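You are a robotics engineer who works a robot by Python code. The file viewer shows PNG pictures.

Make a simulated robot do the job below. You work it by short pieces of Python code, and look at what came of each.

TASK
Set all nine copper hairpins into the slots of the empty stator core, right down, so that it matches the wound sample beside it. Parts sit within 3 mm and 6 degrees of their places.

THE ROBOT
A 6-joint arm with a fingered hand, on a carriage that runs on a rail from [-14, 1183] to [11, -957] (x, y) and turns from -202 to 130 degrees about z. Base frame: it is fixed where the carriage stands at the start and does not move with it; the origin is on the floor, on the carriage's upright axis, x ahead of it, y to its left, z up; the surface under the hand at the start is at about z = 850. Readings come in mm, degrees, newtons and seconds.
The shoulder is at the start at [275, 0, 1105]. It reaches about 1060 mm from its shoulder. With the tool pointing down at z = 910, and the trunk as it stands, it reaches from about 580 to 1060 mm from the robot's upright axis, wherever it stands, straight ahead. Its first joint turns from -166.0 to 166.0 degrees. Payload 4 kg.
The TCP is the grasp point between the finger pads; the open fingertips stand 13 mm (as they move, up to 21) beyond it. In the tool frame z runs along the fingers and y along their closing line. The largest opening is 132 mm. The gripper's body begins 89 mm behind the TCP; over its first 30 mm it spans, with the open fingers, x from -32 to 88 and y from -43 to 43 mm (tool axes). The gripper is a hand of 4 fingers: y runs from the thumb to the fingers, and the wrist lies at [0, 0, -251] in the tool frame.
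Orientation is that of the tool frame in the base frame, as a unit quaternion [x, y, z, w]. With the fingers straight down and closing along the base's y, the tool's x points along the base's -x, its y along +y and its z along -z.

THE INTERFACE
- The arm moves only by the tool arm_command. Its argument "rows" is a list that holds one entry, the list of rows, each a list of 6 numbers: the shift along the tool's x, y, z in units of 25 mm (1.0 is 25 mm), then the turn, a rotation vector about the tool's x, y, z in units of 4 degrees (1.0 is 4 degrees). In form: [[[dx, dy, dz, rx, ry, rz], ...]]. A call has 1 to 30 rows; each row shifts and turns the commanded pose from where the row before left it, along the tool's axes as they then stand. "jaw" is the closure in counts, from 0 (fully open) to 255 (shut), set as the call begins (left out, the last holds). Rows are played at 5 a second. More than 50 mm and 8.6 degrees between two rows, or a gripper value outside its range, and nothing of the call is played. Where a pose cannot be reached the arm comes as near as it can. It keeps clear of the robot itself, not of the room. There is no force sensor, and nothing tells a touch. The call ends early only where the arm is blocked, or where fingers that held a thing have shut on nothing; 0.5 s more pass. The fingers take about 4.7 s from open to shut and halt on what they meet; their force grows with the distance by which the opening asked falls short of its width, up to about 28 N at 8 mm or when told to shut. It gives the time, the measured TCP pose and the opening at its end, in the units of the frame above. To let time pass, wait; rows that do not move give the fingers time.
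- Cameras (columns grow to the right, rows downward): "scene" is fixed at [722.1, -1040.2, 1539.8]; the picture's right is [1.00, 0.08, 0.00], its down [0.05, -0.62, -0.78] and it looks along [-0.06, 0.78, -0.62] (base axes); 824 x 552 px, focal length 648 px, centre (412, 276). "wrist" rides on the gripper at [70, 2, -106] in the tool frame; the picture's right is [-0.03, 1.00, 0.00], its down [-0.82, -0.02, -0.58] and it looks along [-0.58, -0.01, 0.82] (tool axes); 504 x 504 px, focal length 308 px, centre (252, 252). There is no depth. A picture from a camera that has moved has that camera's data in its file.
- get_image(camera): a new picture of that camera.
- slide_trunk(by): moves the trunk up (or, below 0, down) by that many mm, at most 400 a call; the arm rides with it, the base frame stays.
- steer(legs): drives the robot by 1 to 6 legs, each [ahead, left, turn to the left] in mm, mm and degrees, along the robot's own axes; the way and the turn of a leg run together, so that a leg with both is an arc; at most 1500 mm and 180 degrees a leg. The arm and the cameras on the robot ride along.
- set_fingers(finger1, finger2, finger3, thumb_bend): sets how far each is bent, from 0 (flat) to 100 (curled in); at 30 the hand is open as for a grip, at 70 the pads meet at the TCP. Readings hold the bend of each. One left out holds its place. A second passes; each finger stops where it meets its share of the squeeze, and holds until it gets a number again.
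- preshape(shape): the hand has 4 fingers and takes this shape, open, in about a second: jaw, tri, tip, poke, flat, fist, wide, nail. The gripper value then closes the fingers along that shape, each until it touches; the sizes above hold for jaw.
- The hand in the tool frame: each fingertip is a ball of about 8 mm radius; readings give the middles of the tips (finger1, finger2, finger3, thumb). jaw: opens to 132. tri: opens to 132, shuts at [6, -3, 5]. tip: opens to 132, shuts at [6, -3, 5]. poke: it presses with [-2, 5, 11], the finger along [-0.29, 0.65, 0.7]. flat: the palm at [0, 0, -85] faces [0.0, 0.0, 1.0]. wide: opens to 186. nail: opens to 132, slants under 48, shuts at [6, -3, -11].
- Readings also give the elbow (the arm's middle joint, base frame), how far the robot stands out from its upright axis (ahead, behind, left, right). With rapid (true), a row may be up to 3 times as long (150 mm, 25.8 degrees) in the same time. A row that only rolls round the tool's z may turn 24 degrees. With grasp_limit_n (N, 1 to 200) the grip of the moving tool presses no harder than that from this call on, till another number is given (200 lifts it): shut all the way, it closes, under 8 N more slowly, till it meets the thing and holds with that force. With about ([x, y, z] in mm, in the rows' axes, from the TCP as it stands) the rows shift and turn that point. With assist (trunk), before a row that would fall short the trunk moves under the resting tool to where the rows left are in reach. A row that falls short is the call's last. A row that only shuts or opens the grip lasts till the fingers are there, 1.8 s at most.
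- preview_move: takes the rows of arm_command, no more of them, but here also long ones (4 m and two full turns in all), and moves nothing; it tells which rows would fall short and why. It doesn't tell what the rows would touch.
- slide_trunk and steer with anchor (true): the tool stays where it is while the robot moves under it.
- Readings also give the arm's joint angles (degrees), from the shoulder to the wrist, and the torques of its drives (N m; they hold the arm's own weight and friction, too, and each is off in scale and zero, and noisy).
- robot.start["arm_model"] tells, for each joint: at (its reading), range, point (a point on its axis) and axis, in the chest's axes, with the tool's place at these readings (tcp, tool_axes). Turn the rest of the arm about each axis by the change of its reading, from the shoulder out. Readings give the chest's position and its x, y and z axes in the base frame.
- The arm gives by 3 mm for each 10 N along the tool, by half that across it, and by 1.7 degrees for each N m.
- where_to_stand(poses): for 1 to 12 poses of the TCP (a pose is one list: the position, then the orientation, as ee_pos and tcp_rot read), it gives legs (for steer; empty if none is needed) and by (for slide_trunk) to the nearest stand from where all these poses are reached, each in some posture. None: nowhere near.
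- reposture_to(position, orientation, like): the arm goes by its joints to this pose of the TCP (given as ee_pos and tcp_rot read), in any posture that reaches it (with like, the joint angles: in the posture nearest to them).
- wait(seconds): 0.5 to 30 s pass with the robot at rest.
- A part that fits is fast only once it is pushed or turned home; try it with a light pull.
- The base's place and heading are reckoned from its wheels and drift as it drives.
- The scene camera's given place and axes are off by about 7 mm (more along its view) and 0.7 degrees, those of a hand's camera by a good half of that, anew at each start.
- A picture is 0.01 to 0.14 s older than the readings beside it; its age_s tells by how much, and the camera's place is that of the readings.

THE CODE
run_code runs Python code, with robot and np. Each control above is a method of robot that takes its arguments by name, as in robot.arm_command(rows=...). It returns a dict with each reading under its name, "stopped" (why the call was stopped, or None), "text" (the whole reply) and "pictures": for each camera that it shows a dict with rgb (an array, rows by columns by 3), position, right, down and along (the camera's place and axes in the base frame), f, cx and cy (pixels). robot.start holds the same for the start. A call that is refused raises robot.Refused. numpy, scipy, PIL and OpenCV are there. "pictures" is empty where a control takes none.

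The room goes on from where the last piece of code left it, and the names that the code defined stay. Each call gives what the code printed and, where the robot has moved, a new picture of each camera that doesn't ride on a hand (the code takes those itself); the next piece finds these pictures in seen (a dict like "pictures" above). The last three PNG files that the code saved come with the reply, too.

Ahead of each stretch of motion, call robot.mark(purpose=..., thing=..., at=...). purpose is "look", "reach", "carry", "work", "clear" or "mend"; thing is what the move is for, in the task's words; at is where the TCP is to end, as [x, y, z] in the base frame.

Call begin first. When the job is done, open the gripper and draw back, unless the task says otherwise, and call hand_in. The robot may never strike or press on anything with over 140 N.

Request:
begin()

```text
The code runs in /workdir/runs/start0.
time: 0.0
ee_pos: [665.4, -342.1, 1168.0]
tcp_rot: [0.0, 1.0, -0.001, 0.0]
grip_width: 132.0
shape: jaw
bend: [30.0, 30.0, 30.0, 30.0]
fingertips: [[18.6, 73.9, 4.6], [-18.6, 73.6, 5.2], [-17.9, -74.1, 4.8], [18.8, -73.7, 5.1]]
joint angles: [41.1, 15.3, 0.0, 93.6, 0.0, 71.1, -131.1]
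joint torques: [1.42, -17.79, 0.94, -8.88, 0.06, -0.16, 0.17]
elbow: [387.7, -100.8, 1502.1]
trunk travel left (down, up): [-421.0, 207.0]
robot x, y, heading: [4.1, 3.1, 0.2]
stands out: [723.0, 300.0, 1415.0, 1188.0]
chest position: [274.5, 0.5, 1105.9]
chest axes: [[1.0, 0.0, 0.0], [0.0, 1.0, 0.0], [0.0, 0.0, 1.0]]
at 0 s; pictures: scene
```

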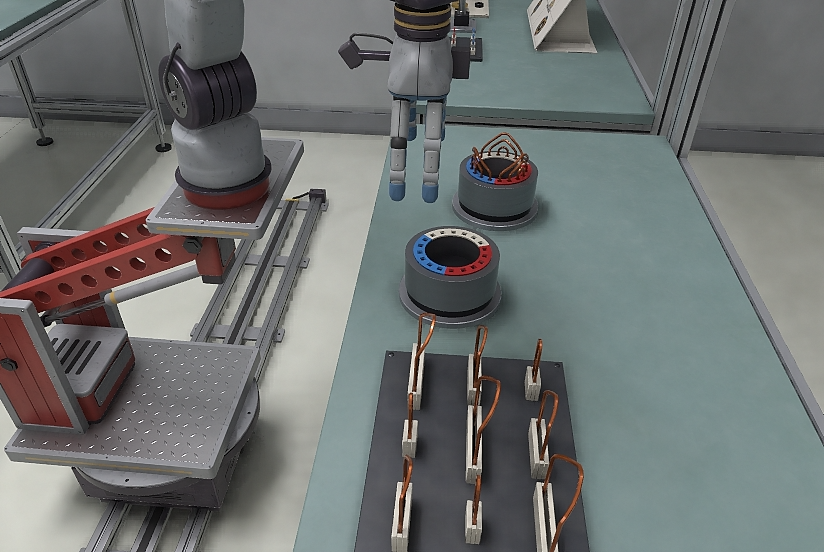

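```python
from PIL import Image
import json
print({k:v for k,v in robot.start.items() if k not in('pictures','text')})
s=robot.get_image(camera='scene'); w=robot.get_image(camera='wrist')
print(s.keys())
for r in (s,w):
    for c,p in r['pictures'].items():
        print(c,{k:v for k,v in p.items() if k!='rgb'})
S0=s['pictures']['scene'];W0=w['pictures']['wrist']
im=Image.fromarray(S0['rgb'])
im.crop((380,110,580,340)).resize((1000,1150),Image.LANCZOS).save('a.png')
im.crop((360,300,620,552)).resize((1170,1134),Image.LANCZOS).save('b.png')
Image.fromarray(W0['rgb']).resize((1008,1008),Image.LANCZOS).save('c.png')
```

```text
{'stopped': None, 'time': 0.0, 'ee_pos': [665.4, -342.1, 1168.0], 'tcp_rot': [0.0, 1.0, -0.001, 0.0], 'grip_width': 132.0, 'shape': 'jaw', 'bend': [30.0, 30.0, 30.0, 30.0], 'fingertips': [[18.6, 73.9, 4.6], [-18.6, 73.6, 5.2], [-17.9, -74.1, 4.8], [18.8, -73.7, 5.1]], 'joint angles': [41.1, 15.3, 0.0, 93.6, 0.0, 71.1, -131.1], 'joint torques': [1.42, -17.79, 0.94, -8.88, 0.06, -0.16, 0.17], 'elbow': [387.7, -100.8, 1502.1], 'trunk travel left (down, up)': [-421.0, 207.0], 'robot x, y, heading': [4.1, 3.1, 0.2], 'stands out': [723.0, 300.0, 1415.0, 1188.0], 'chest position': [274.5, 0.5, 1105.9], 'chest axes': [[1.0, 0.0, 0.0], [0.0, 1.0, 0.0], [0.0, 0.0, 1.0]], 'arm_model': {'at': [41.13, 15.29, 0.0, 93.58, 0.0, 71.13, -131.12], 'range': [[-164.0, 164.0], [-84.0, 118.0], [0.0, 0.0], [2.0, 147.0], [-164.0, 164.0], [-115.0, 115.0], [-172.0, 172.0]], 'point': [[0.0, 0.0, -162.5], [0.0, 0.0, 0.0], [25.3, -22.1, 122.7], [113.3, -99.0, 398.4], [208.8, -182.4, 397.4], [391.1, -341.5, 314.7], [391.1, -341.5, 244.7]], 'axis': [[0.0, 0.0, -1.0], [0.6577, 0.7533, 0.0], [0.0, 0.0, 0.0], [0.6577, 0.7533, 0.0], [0.7128, -0.6224, -0.3234], [0.6577, 0.7533, -0.0001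], [0.0, -0.0001, -1.0]], 'slides': [False, False, False, False, False, False, False], 'tcp': [391.1, -341.5, 63.4], 'tool_axes': [[-1.0, 0.0, 0.0], [0.0, 1.0, -0.0001], [0.0, -0.0001, -1.0]]}}
dict_keys(['stopped', 'text', 'taken', 'pictures'])
scene {'position': array([  722.1, -1040.2,  1539.8]), 'right': array([0.9971, 0.0763, 0.    ]), 'down': array([ 0.0476, -0.6217, -0.7818]), 'along': array([-0.0597,  0.7795, -0.6236]), 'f': 648.2, 'cx': 412.0, 'cy': 276.0, 'age_s': 0.096}
wrist {'position': array([ 595.8, -339.6, 1276.2]), 'right': array([0.0271, 0.9997, 0.001 ]), 'down': array([ 0.8163, -0.0227,  0.5772]), 'along': array([ 0.577 , -0.0148, -0.8166]), 'f': 308.2, 'cx': 252.0, 'cy': 252.0, 'age_s': 0.093}
at 0 s; pictures: a.png, b.png, c.png
```

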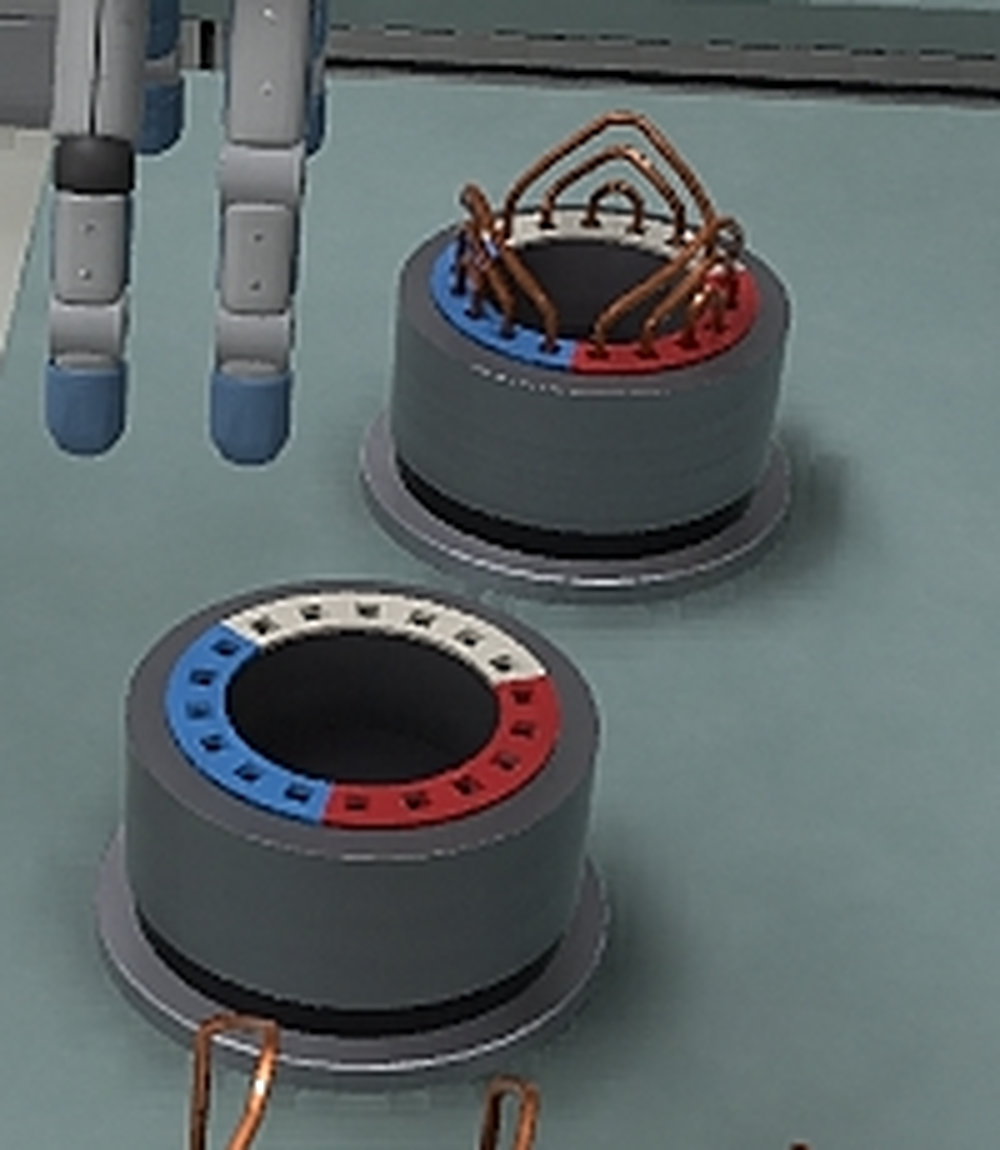

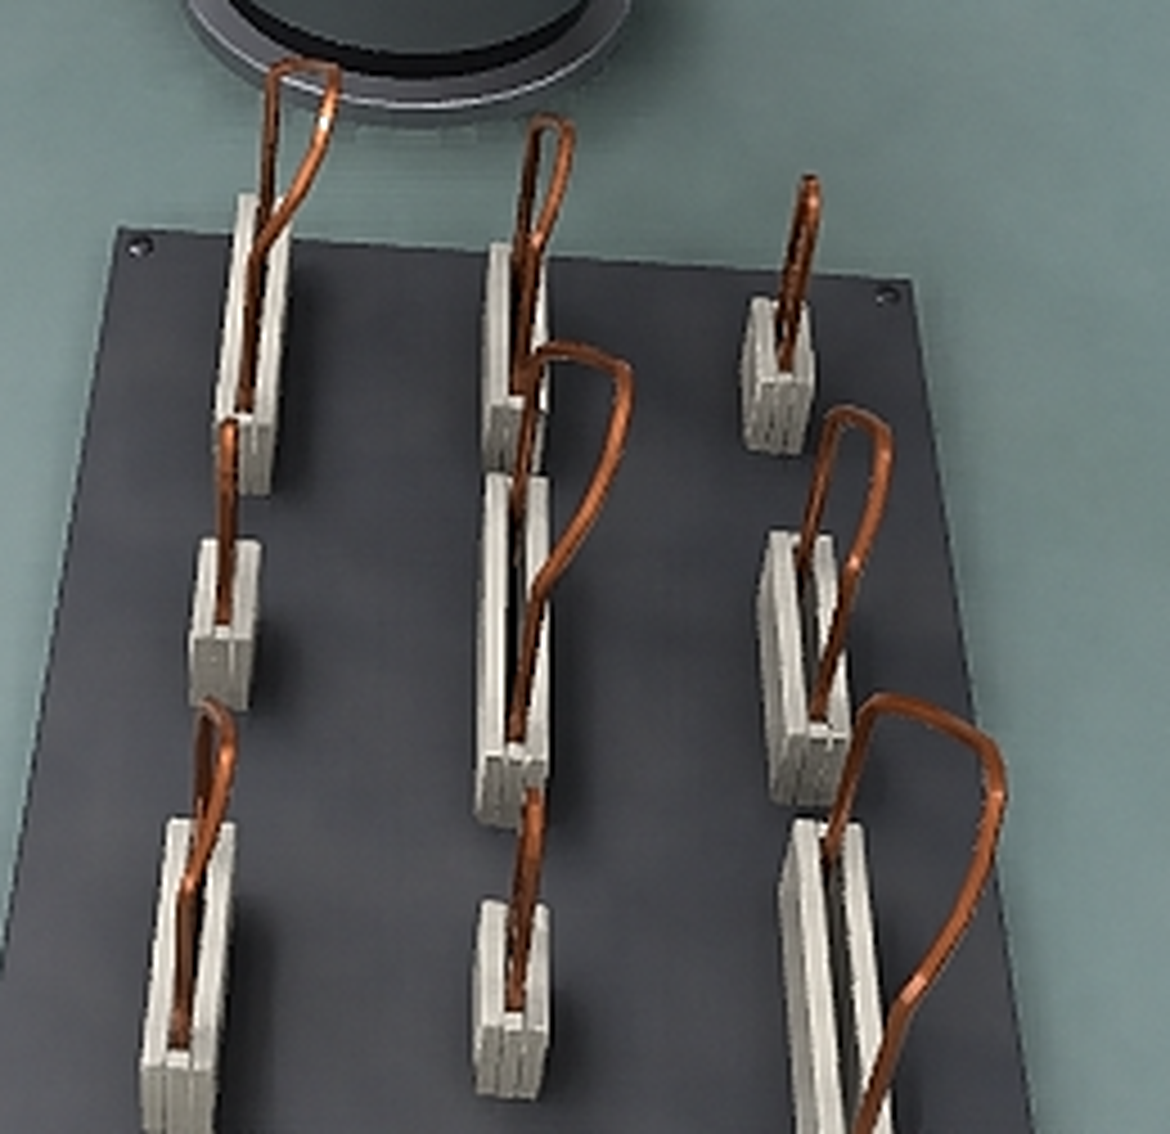

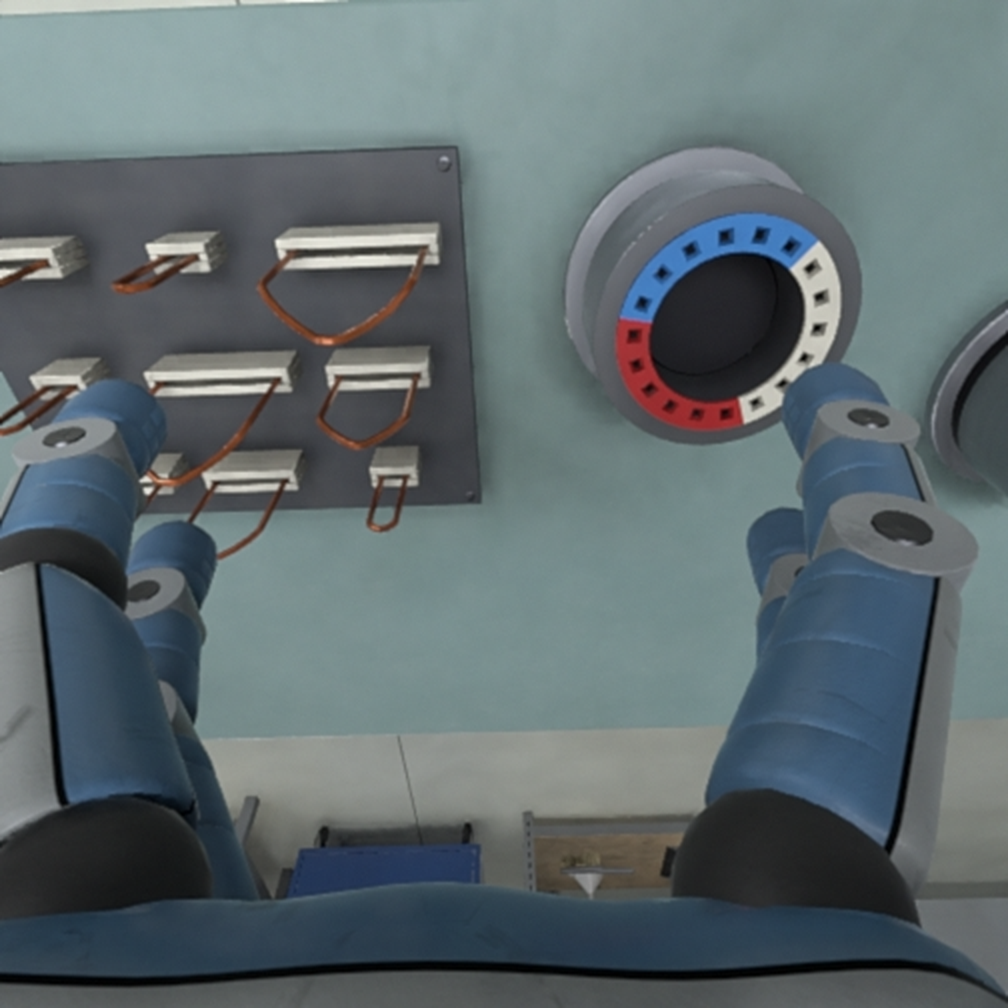

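```python
import cv2
from scipy.spatial.transform import Rotation as Rot
from scipy.optimize import least_squares
from PIL import ImageDraw
np.set_printoptions(precision=2,suppress=True,linewidth=160)
def crop(p,box,k,name=None,pts=None,grid=10,lines=None,gain=1.0):
    rgb=p['rgb'] if isinstance(p,dict) else p
    if gain!=1.0: rgb=np.clip(255*(rgb/255.)**(1/gain),0,255).astype(np.uint8)
    im=Image.fromarray(rgb).crop(box).resize(((box[2]-box[0])*k,(box[3]-box[1])*k),Image.BICUBIC)
    d=ImageDraw.Draw(im)
    # continuous pixel coords: pixel i spans [i,i+1]
    if grid:
        for x in range((box[0]//grid+1)*grid,box[2],grid):
            X=(x-box[0])*k; d.line([(X,0),(X,8)],fill=(255,255,0)); d.text((X+2,8),str(x),fill=(255,255,0))
        for y in range((box[1]//grid+1)*grid,box[3],grid):
            Y=(y-box[1])*k; d.line([(0,Y),(8,Y)],fill=(255,255,0)); d.text((10,Y-4),str(y),fill=(255,255,0))
    if pts is not None:
        for q in pts:
            X=(q[0]-box[0])*k;Y=(q[1]-box[1])*k
            d.line([(X-4,Y),(X+4,Y)],fill=(0,255,0));d.line([(X,Y-4),(X,Y+4)],fill=(0,255,0))
    if lines is not None:
        for L in lines:
            d.line([((q[0]-box[0])*k,(q[1]-box[1])*k) for q in L],fill=(0,255,255))
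    if name: im.save(name)
    return im
def proj(p,X):
    X=np.asarray(X,float)-p['position']
    z=X@p['along']
    return np.stack([p['cx']+p['f']*(X@p['right'])/z,p['cy']+p['f']*(X@p['down'])/z],-1)
def ray(p,uv):
    d=p['along']+p['right']*(uv[0]-p['cx'])/p['f']+p['down']*(uv[1]-p['cy'])/p['f']
    return d/np.linalg.norm(d)
def onz(p,uv,z):
    d=ray(p,uv); return p['position']+d*(z-p['position'][2])/d[2]
def tri(obs):
    A=np.zeros((3,3));b=np.zeros(3)
    for p,uv in obs:
        d=ray(p,uv);M=np.eye(3)-np.outer(d,d);A+=M;b+=M@p['position']
    X=np.linalg.solve(A,b)
    return X,[np.round(proj(p,X)-uv,1) for p,uv in obs]
crop(S0,(395,215,510,335),9,'a.png')
crop(S0,(445,122,550,235),10,'b.png')
crop(W0,(275,65,440,230),6,'c.png')
print(w['text'])
```

```text
taken
at 0 s; pictures: a.png, b.png, c.png
```

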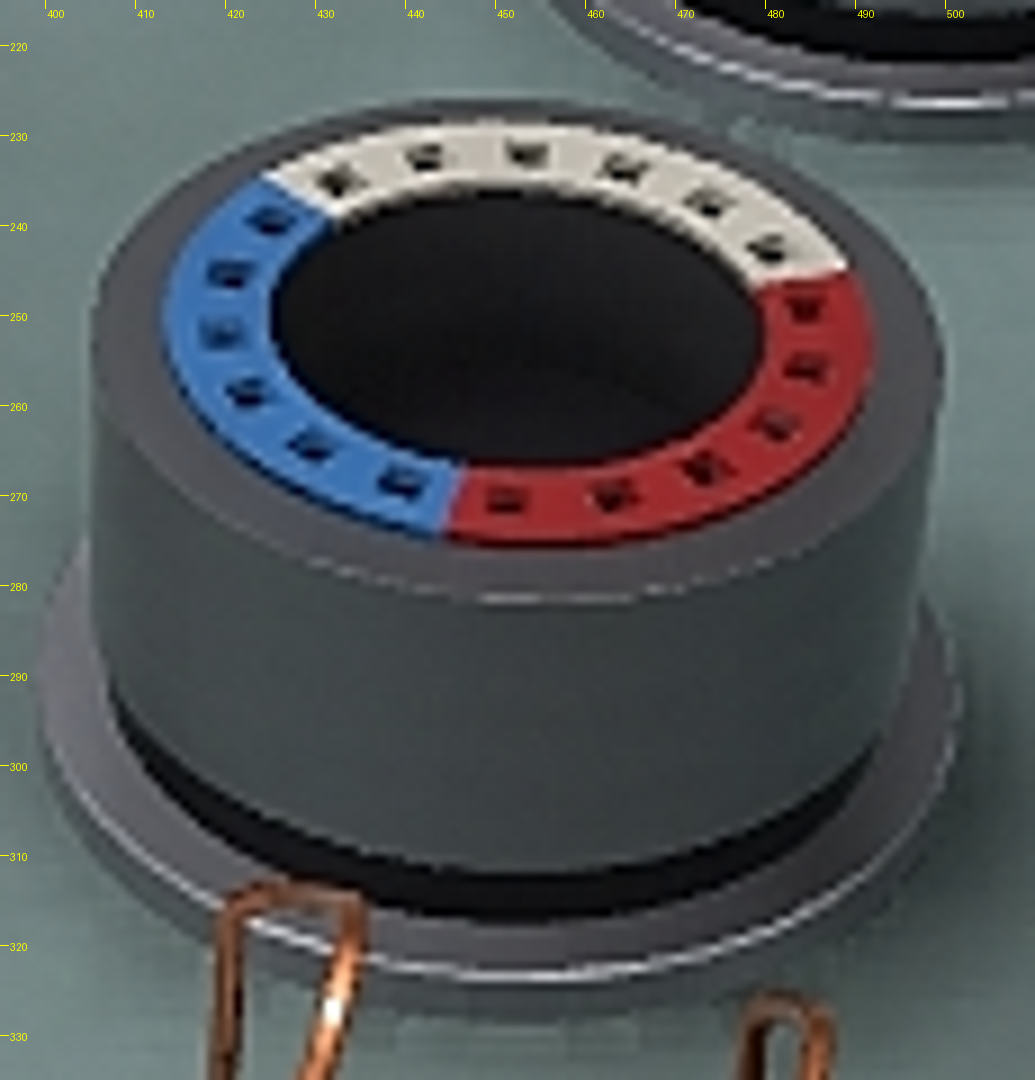

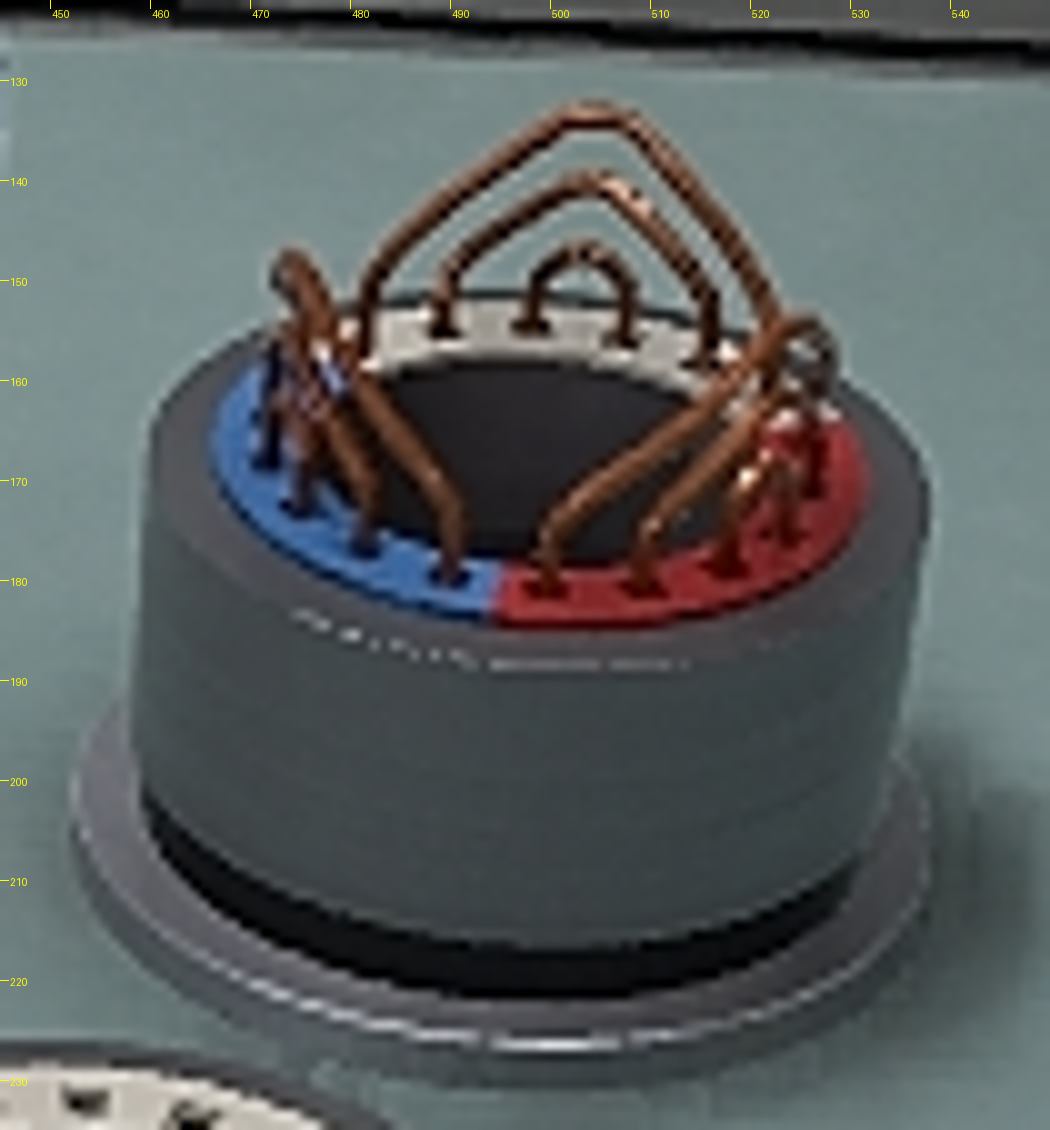

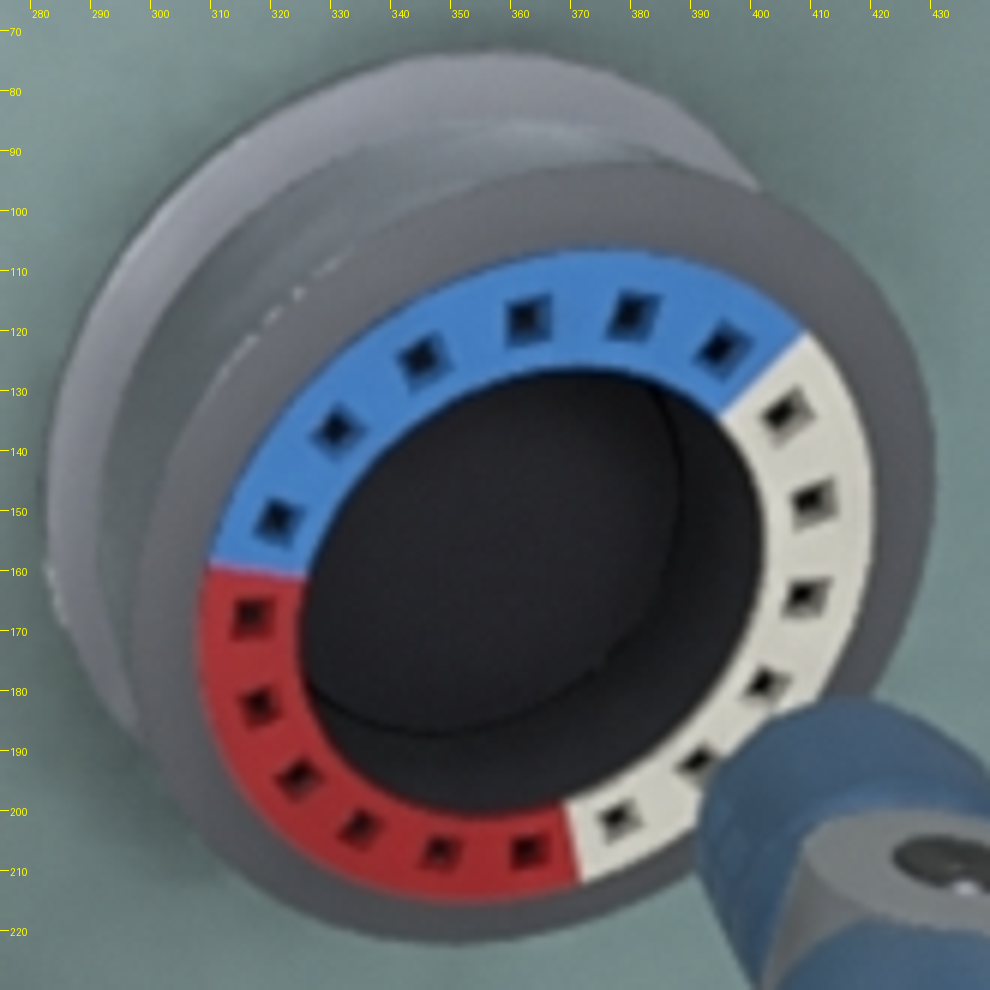

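```python
# slots order: red from blue border ccw (seen from above)
sc=np.array([[507,499],[614,494],[706,468],[773,425],[806,368],[804,307],[769,250],[707,203],[623,169],[526,153],[425,157],[338,181],[270,221],[228,273],[220,333],[247,393],[311,446],[401,483]])/9+[395,215]
wc=np.array([[253,617],[260,706],[298,779],[361,828],[440,852],[529,849],[620,820],[700,763],[766,685],[806,595],[813,500],[787,412],[724,349],[634,314],[529,318],[425,358],[339,429],[279,520]])/6+[275,65]
P=[]
for a,b in zip(sc,wc):
    X,e=tri([(S0,a),(W0,b)]);P.append(X);print(X,e)
P=np.array(P);c=P.mean(0);print(c,np.linalg.norm((P-c)[:,:2],axis=1),np.degrees(np.arctan2(*(P-c)[:,1::-1].T)))
crop(W0,(100,95,240,290),6,'a.png')
crop(W0,(0,95,140,290),6,'b.png')
crop(S0,(385,305,595,552),5,'c.png')
```

```text
[ 721.93 -268.64  936.49] [array([-0.4,  0.2]), array([0.2, 0.5])]
[ 739.85 -265.53  936.19] [array([-0.4,  0.2]), array([0.2, 0.5])]
[ 755.46 -256.44  935.73] [array([-0.2,  0.2]), array([0.1, 0.3])]
[ 766.98 -242.26  934.79] [array([-0.2,  0.2]), array([0.1, 0.2])]
[ 772.84 -225.36  934.71] [array([-0.1,  0.1]), array([0.1, 0.2])]
[ 772.73 -207.16  934.51] [array([-0.1,  0.1]), array([0.1, 0.1])]
[ 766.8  -189.72  934.08] [array([-0.1,  0.1]), array([0.1, 0.1])]
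[ 755.41 -175.88  933.6 ] [array([-0.3,  0.3]), array([0.2, 0.5])]
[ 739.82 -166.53  933.43] [array([-0.6,  0.4]), array([0.3, 0.8])]
[ 721.98 -163.76  934.03] [array([-0.7,  0.4]), array([0.3, 1. ])]
[ 703.76 -167.82  935.08] [array([-0.7,  0.4]), array([0.3, 1. ])]
[ 688.22 -176.55  935.01] [array([-0.8,  0.4]), array([0.3, 1.2])]
[ 676.92 -190.78  935.77] [array([-0.7,  0.3]), array([0.2, 1.1])]
[ 670.56 -207.99  936.46] [array([-0.7,  0.3]), array([0.2, 1.1])]
[ 670.51 -226.11  936.75] [array([-0.6,  0.3]), array([0.2, 1. ])]
[ 676.42 -243.13  936.9 ] [array([-0.6,  0.2]), array([0.2, 0.8])]
[ 688.16 -256.51  936.36] [array([-0.6,  0.3]), array([0.2, 0.8])]
[ 703.92 -265.56  936.41] [array([-0.5,  0.2]), array([0.2, 0.7])]
[ 721.79 -216.43  935.35] [52.21 52.32 52.29 52.04 51.82 51.77 52.34 52.67 53.06 52.67 51.85 52.13 51.69 51.92 52.19 52.65 52.32 52.28] [ -89.84  -69.81  -49.92  -29.75   -9.92   10.31   30.68   50.34   70.13   89.79  110.36  130.09  150.25  170.65 -169.31 -149.53 -130.01 -109.99]
at 0 s; pictures: a.png, b.png, c.png
```

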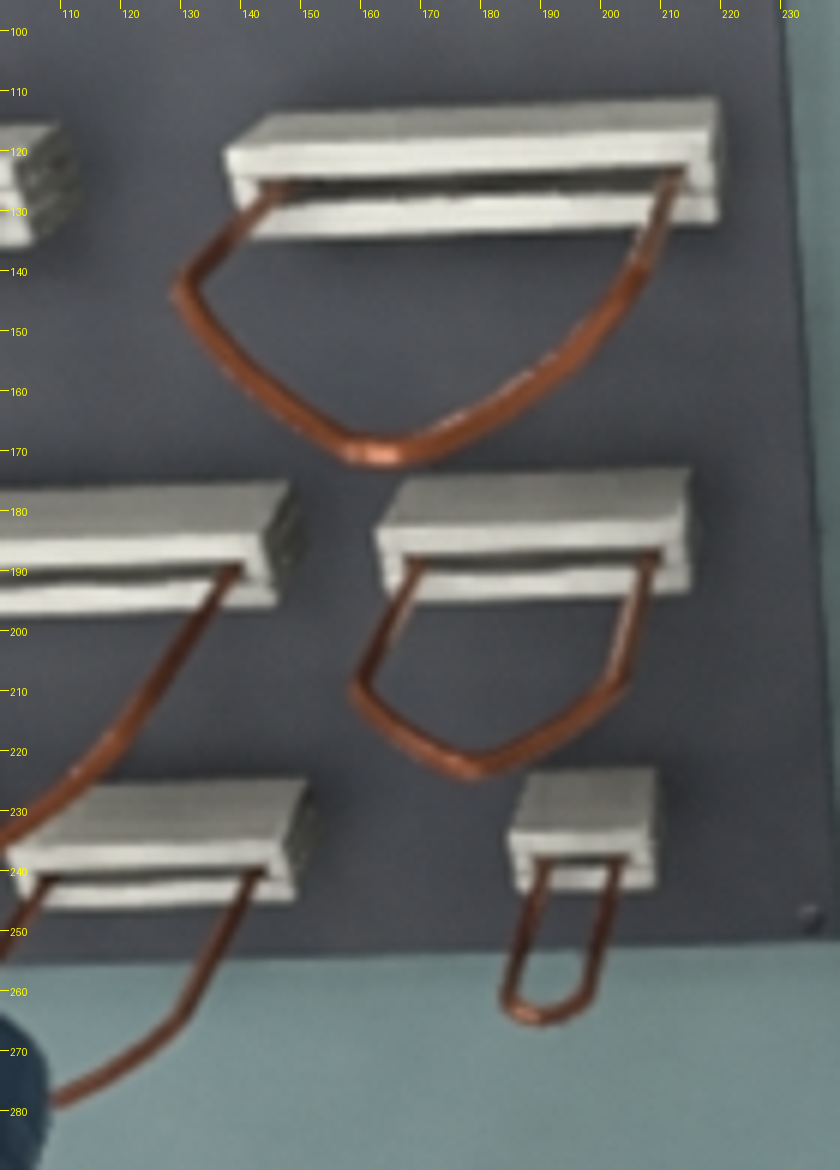

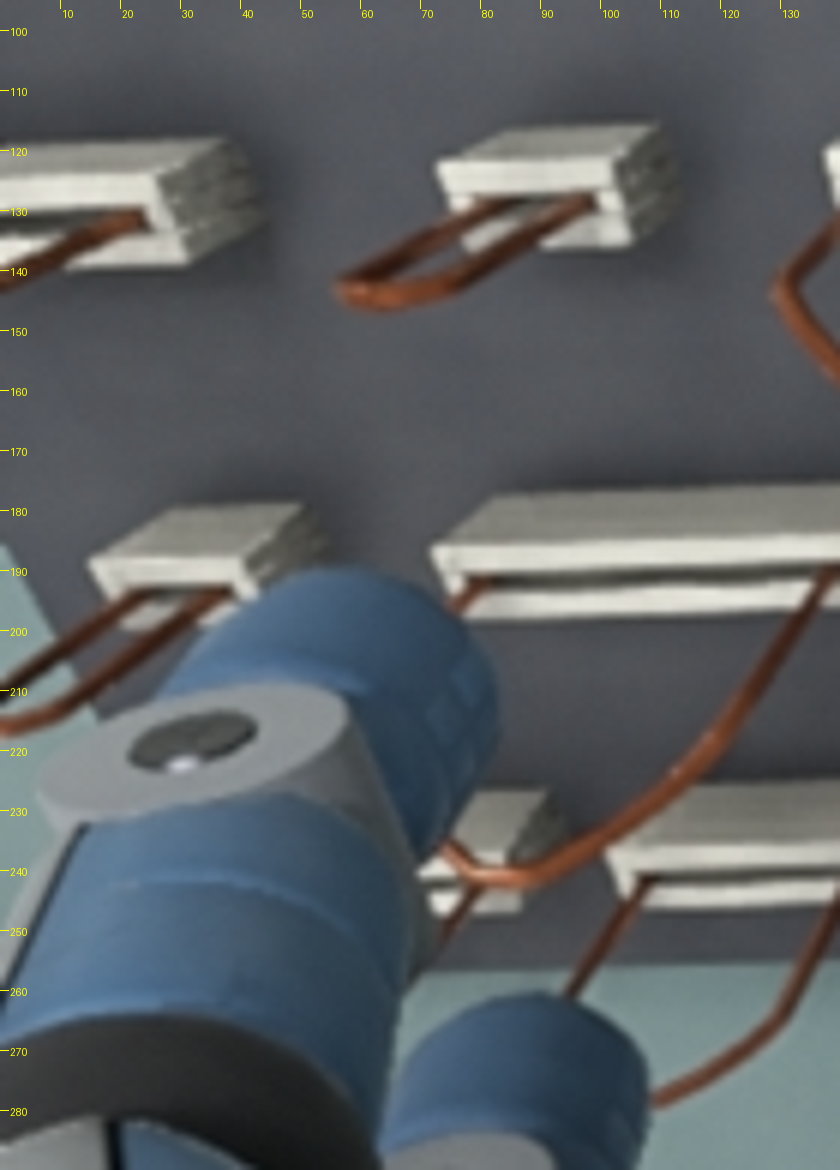

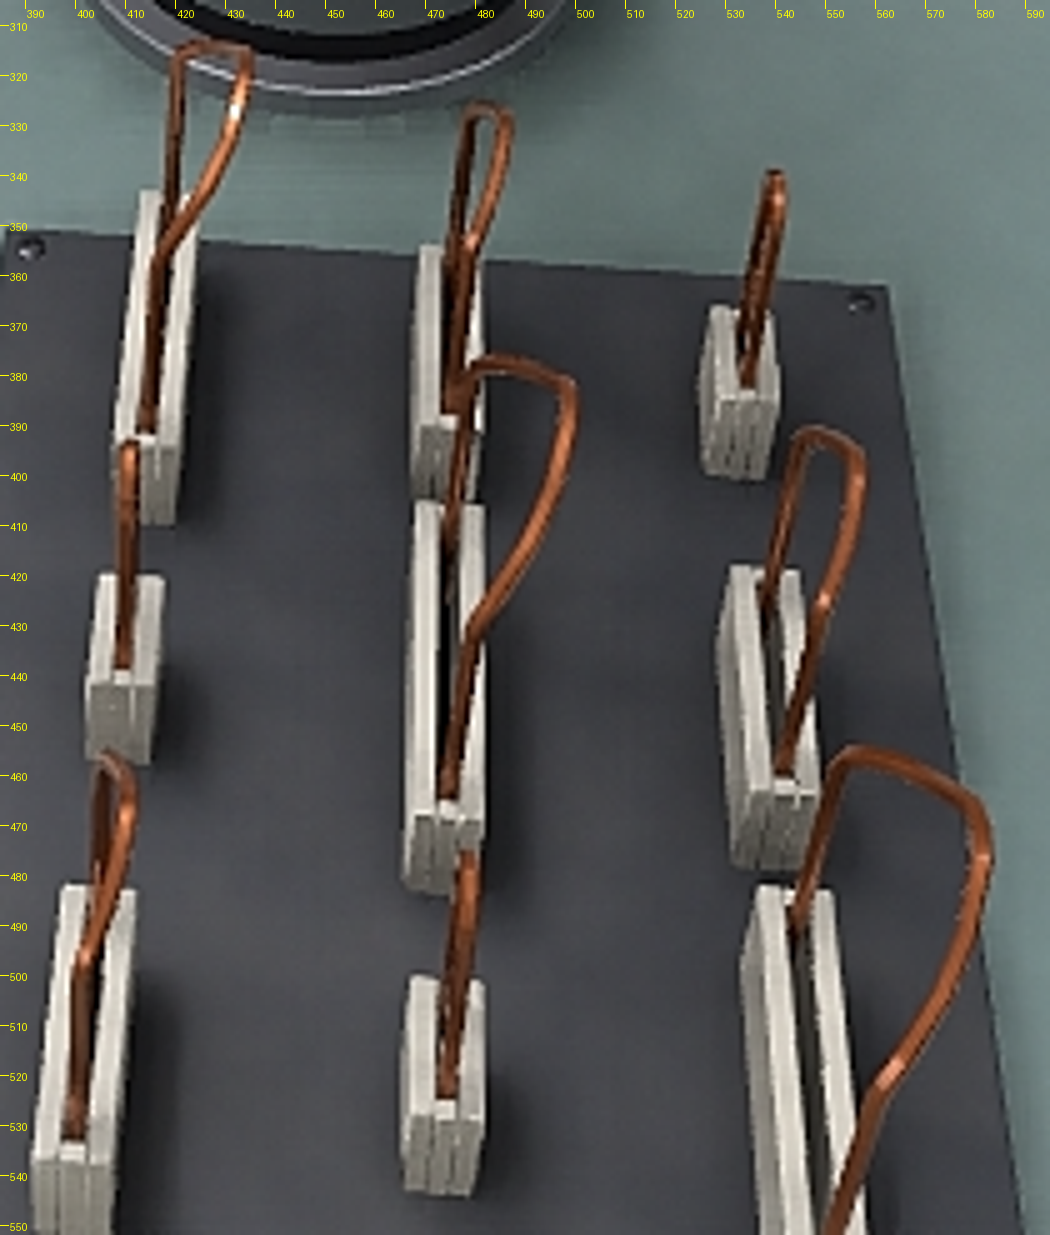

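```python
A=lambda x,y:np.array([x/6+100,y/6+95]); B=lambda x,y:np.array([x/6,y/6+95]); C=lambda x,y:np.array([x/5+385,y/5+305])
pairs={
'L1 holder far left':(C(141,191),A(718,128)),
'L1 holder near left':(C(113,442),A(224,150)),
'L1 holder near right':(C(181,445),A(243,242)),
'M1 far left':(C(420,245),A(689,515)),
'M1 near left':(C(412,425),A(375,530)),
'S1 far left':(C(711,305),A(655,826)),
'S1 near left':(C(714,398),A(508,831)),
'S1 near right':(C(781,400),A(518,892)),
'S1 far right':(C(775,309),A(656,886)),
'screw1':(C(31,250),np.array([444/2,163/2])),
'screw2':(C(860,303),A(811,917)),
'plate corner2':(C(888,286),np.array([481/2,502/2])),
'L1 apex':(C(243,75),A(378,454)),
'L1 near sh':(C(163,255),A(182,287)),
'L1 far sh':(C(178,60),A(638,272)),
'M1 apex':(C(506,135),A(472,769)),
'M1 near sh':(C(469,245),A(360,688)),
'S1 apex':(C(777,185),A(540,1018)),
'L2 apex':(C(569,405),B(495,877)),
'S2 apex':(C(129,452),B(370,301)),
'S2 far left':(C(100,575),B(610,157)),
'S2 near left':(C(87,682),B(436,162)),
'S2 far right':(C(165,577),B(631,246)),
'M3 far left':(C(62,885),B(153,174)),
'M3 far right':(C(137,889),B(188,265)),
'S3 far left':(C(411,976),B(238,555)),
'S3 near left':(C(408,1113),B(88,560)),
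'L2 far left':(C(416,501),A(260,533)),
'L2 near left':(C(412,815),B(431,547)),
}
for k,(a,b) in pairs.items():
    print(k,*tri([(S0,a),(W0,b)]))
# sample
Bs=lambda x,y:np.array([x/10+445,y/10+122])
for q in [(547,587),(642,585),(725,568),(786,535),(450,574),(365,547),(300,508),(266,462),(443,329),(531,325),(624,339),(709,361)]:
    print(onz(S0,Bs(*q),935))
```

```text
L1 holder far left [ 673.37 -379.33  888.73] [array([0.1, 0. ]), array([-0. , -0.2])]
L1 holder near left [ 673.68 -475.83  891.96] [array([ 0.4, -0. ]), array([-0.2, -0.5])]
L1 holder near right [ 691.2  -475.99  892.44] [array([ 0.2, -0. ]), array([-0.1, -0.3])]
M1 far left [ 753.14 -392.99  887.13] [array([ 0.2, -0.1]), array([-0.1, -0.3])]
M1 near left [ 752.31 -462.24  890.57] [array([ 1. , -0.3]), array([-0.4, -1. ])]
S1 far left [ 833.41 -409.31  886.75] [array([ 0.4, -0.2]), array([-0.2, -0.4])]
S1 near left [ 832.07 -445.24  888.99] [array([ 0.6, -0.3]), array([-0.3, -0.7])]
S1 near right [ 849.62 -445.27  889.74] [array([ 0.6, -0.3]), array([-0.2, -0.6])]
S1 far right [ 850.5  -410.71  887.93] [array([ 0.3, -0.2]), array([-0.1, -0.3])]
screw1 [ 640.82 -376.16  859.11] [array([0., 0.]), array([-0. , -0.1])]
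screw2 [ 882.   -375.17  856.14] [array([ 0.7, -0.4]), array([-0.3, -0.7])]
plate corner2 [ 890.58 -366.59  854.42] [array([ 0.3, -0.2]), array([-0.1, -0.3])]
L1 apex [ 703.09 -430.    981.79] [array([0.1, 0. ]), array([-0.1, -0.2])]
L1 near sh [ 684.46 -466.71  952.4 ] [array([-0.6,  0.2]), array([0.3, 0.8])]
L1 far sh [ 684.12 -389.05  948.6 ] [array([0.1, 0. ]), array([-0.1, -0.2])]
M1 apex [ 771.41 -429.17  965.36] [array([ 0.5, -0.2]), array([-0.2, -0.6])]
M1 near sh [ 762.52 -453.02  948.56] [array([ 0.2, -0. ]), array([-0.1, -0.2])]
S1 apex [ 842.05 -428.36  952.17] [array([ 0.5, -0.3]), array([-0.2, -0.6])]
L2 apex [ 782.35 -536.77  983.34] [array([-0.,  0.]), array([-0.,  0.])]
S2 apex [ 682.4  -535.45  957.16] [array([ 0.3, -0. ]), array([-0.2, -0.4])]
S2 far left [ 673.98 -518.55  890.76] [array([ 0.5, -0.1]), array([-0.3, -0.6])]
S2 near left [ 673.7  -552.29  892.03] [array([ 0.5, -0.1]), array([-0.3, -0.6])]
S2 far right [ 690.45 -518.93  892.07] [array([ 0.6, -0.1]), array([-0.3, -0.6])]
M3 far left [ 673.67 -608.84  891.96] [array([ 1.2, -0.2]), array([-0.8, -1.3])]
M3 far right [ 690.89 -609.05  892.74] [array([ 1.2, -0.2]), array([-0.7, -1.2])]
S3 far left [ 753.38 -625.98  891.9 ] [array([ 0.9, -0.2]), array([-0.5, -0.8])]
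S3 near left [ 753.24 -659.37  892.34] [array([ 1.2, -0.3]), array([-0.6, -1. ])]
L2 far left [ 753.08 -487.81  890.1 ] [array([ 0.6, -0.2]), array([-0.3, -0.6])]
L2 near left [ 753.15 -583.15  891.01] [array([ 0.8, -0.2]), array([-0.4, -0.8])]
[803.2    7.59 935.  ]
[820.6    9.64 935.  ]
[836.1   17.01 935.  ]
[848.01  30.06 935.  ]
[785.54  10.95 935.  ]
[770.02  19.66 935.  ]
[758.01  33.25 935.  ]
[751.59  50.23 935.  ]
[785.82 105.65 935.  ]
[803.01 108.61 935.  ]
[820.93 104.25 935.  ]
[837.01  96.55 935.  ]
at 0 s; pictures: none, as the robot has not moved
```

```python
import pickle
R0=np.array([[-1,0,0],[0,1,0],[0,0,-1.]])
def Ryaw(a): return Rot.from_euler('z',a,degrees=True).as_matrix()@R0
cmd={'p':np.array([665.5,-341.5,1168.8]),'R':R0.copy(),'yaw':0.}
LOG=[];last=robot.start
def show(r):
    global last
    last=r
    R=Rot.from_quat(r['tcp_rot']).as_matrix()
    e=Rot.from_matrix(R@cmd['R'].T).as_rotvec(degrees=True)
    print('t',r['time'],'stop',r['stopped'],'pos',r['ee_pos'],'err',np.array(r['ee_pos'])-cmd['p'],'rot err',e,'grip',r['grip_width'],'bend',r['bend'],'\n tips',r['fingertips'],'\n q',r['joint angles'],'tau',r['joint torques'])
def snap(tag):
    w=robot.get_image(camera='wrist')['pictures']['wrist']; s=robot.get_image(camera='scene')['pictures']['scene']
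    d={'tag':tag,'w':w,'s':s,'r':{k:v for k,v in last.items() if k!='pictures'},'cp':cmd['p'].copy(),'cR':cmd['R'].copy()}
    LOG.append(d);return d
def rows_for(poses):
    p,R=cmd['p'].copy(),cmd['R'].copy();rows=[]
    for q,Q in poses:
        rows.append([float(v) for v in np.r_[R.T@(q-p)/25,Rot.from_matrix(R.T@Q).as_rotvec(degrees=True)/4]]);p,R=q,Q
    return rows
def play(poses,**kw):
    rows=rows_for(poses)
    r=robot.arm_command(rows=[rows],**kw)
    cmd['p'],cmd['R']=np.array(poses[-1][0],float),poses[-1][1].copy()
    show(r);return r
def ease(n):
    t=np.arange(1,n+1)/n
    return 0.5*t+0.5*(3*t*t-2*t**3) if n>2 else t
def line(p,R=None,step=35,astep=6.5,n=None):
    p=np.array(p,float);R=cmd['R'] if R is None else R
    rv=Rot.from_matrix(R@cmd['R'].T).as_rotvec()
    if n is None:n=int(max(1,np.ceil(np.linalg.norm(p-cmd['p'])/step),np.ceil(np.degrees(np.linalg.norm(rv))/astep)))
    return [(cmd['p']+(p-cmd['p'])*t,Rot.from_rotvec(rv*t).as_matrix()@cmd['R']) for t in ease(n)]
snap('start')
tg=[842,-420,1075]
print(robot.preview_move(rows=[rows_for(line(tg,Ryaw(-90)))])['text'])
robot.mark(purpose='reach',thing='small copper hairpin',at=[845,-434,960])
r=robot.preshape(shape='tip');show(r)
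d=snap('tip')
crop(d['w'],(0,0,504,504),2,'a.png',grid=50)
crop(d['s'],(330,0,500,220),5,'b.png',grid=50)
```

```text
every row is in reach
fingertips at the last pose, as now bent (base frame): [[916.0, -402.0, 1070.0], [916.0, -438.0, 1070.0], [768.0, -438.0, 1070.0], [768.0, -402.0, 1070.0]]
t 0.9 stop None pos [665.4, -342.1, 1168.0] err [-0.1 -0.6 -0.8] rot err [-0.11  0.    0.  ] grip 132.0 bend [30.0, 30.0, 30.0, 30.0] 
 tips [[18.6, 73.9, 4.6], [-18.6, 73.6, 5.2], [-17.9, -74.1, 4.8], [18.8, -73.7, 5.1]] 
 q [41.1, 15.3, 0.0, 93.6, 0.0, 71.1, -131.1] tau [1.65, -17.63, 0.89, -9.12, 0.06, -0.13, 0.19]
at 1 s; pictures: scene, a.png, b.png
```

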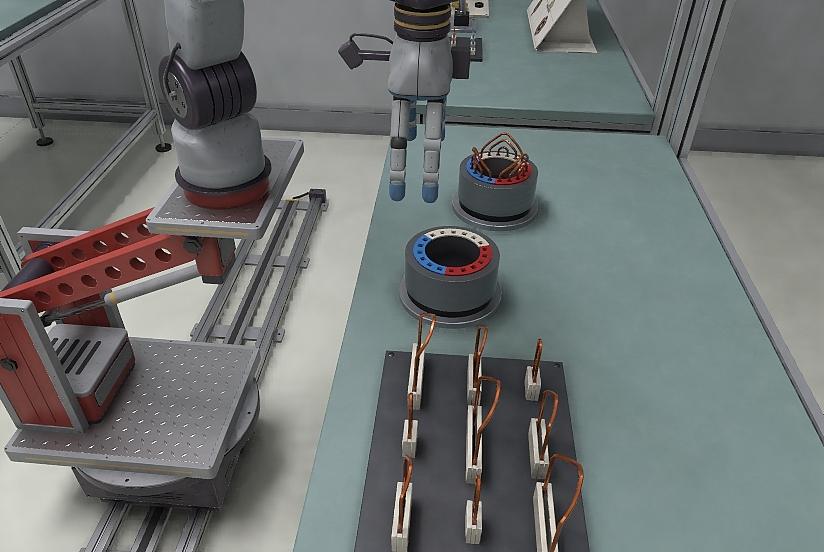

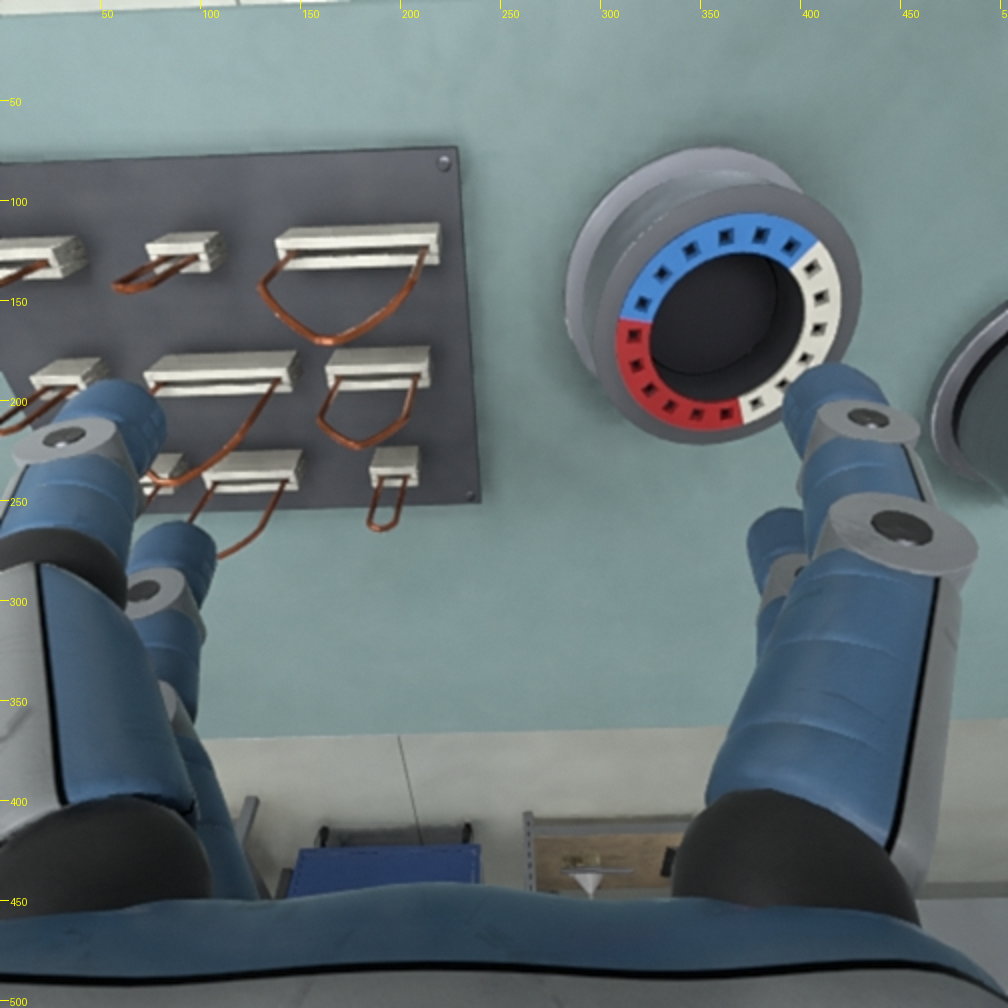

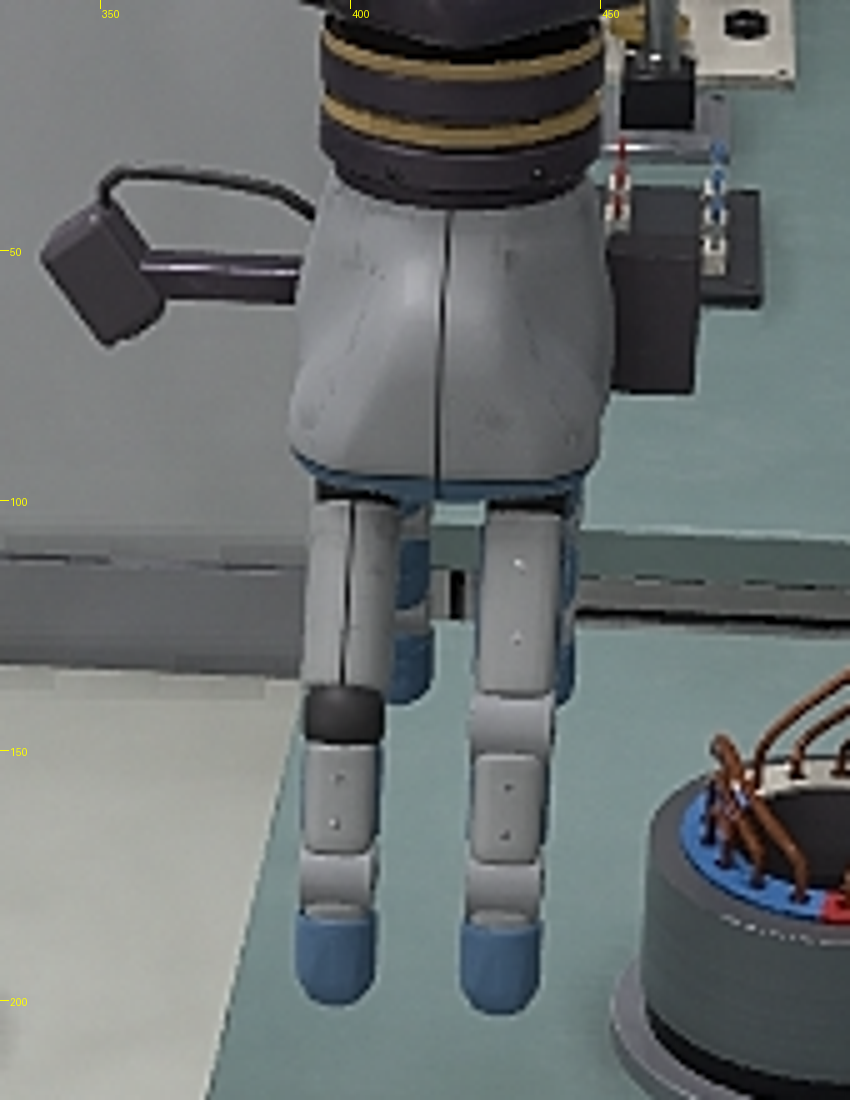

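```python
r=play(line([845,-434,1030],Ryaw(-90),n=16),jaw=200)
d=snap('hoverS1')
crop(d['w'],(0,0,504,504),2,'a.png',grid=50)
crop(d['s'],(460,120,680,400),4,'b.png',grid=50)
```

```text
t 4.6 stop None pos [844.1, -432.7, 1030.2] err [-0.9  1.3  0.2] rot err [-0.    0.16  0.16] grip 27.5 bend [62.0, 62.0, 62.0, 62.0] 
 tips [[18.3, 21.9, 5.2], [-18.0, 22.2, 5.5], [-18.3, -23.2, 5.8], [17.6, -21.0, 4.4]] 
 q [37.2, 48.7, 0.0, 58.6, -0.1, 72.9, -37.3] tau [1.87, -28.56, 0.96, -8.87, 0.08, -0.15, 0.15]
at 5 s; pictures: scene, a.png, b.png
```

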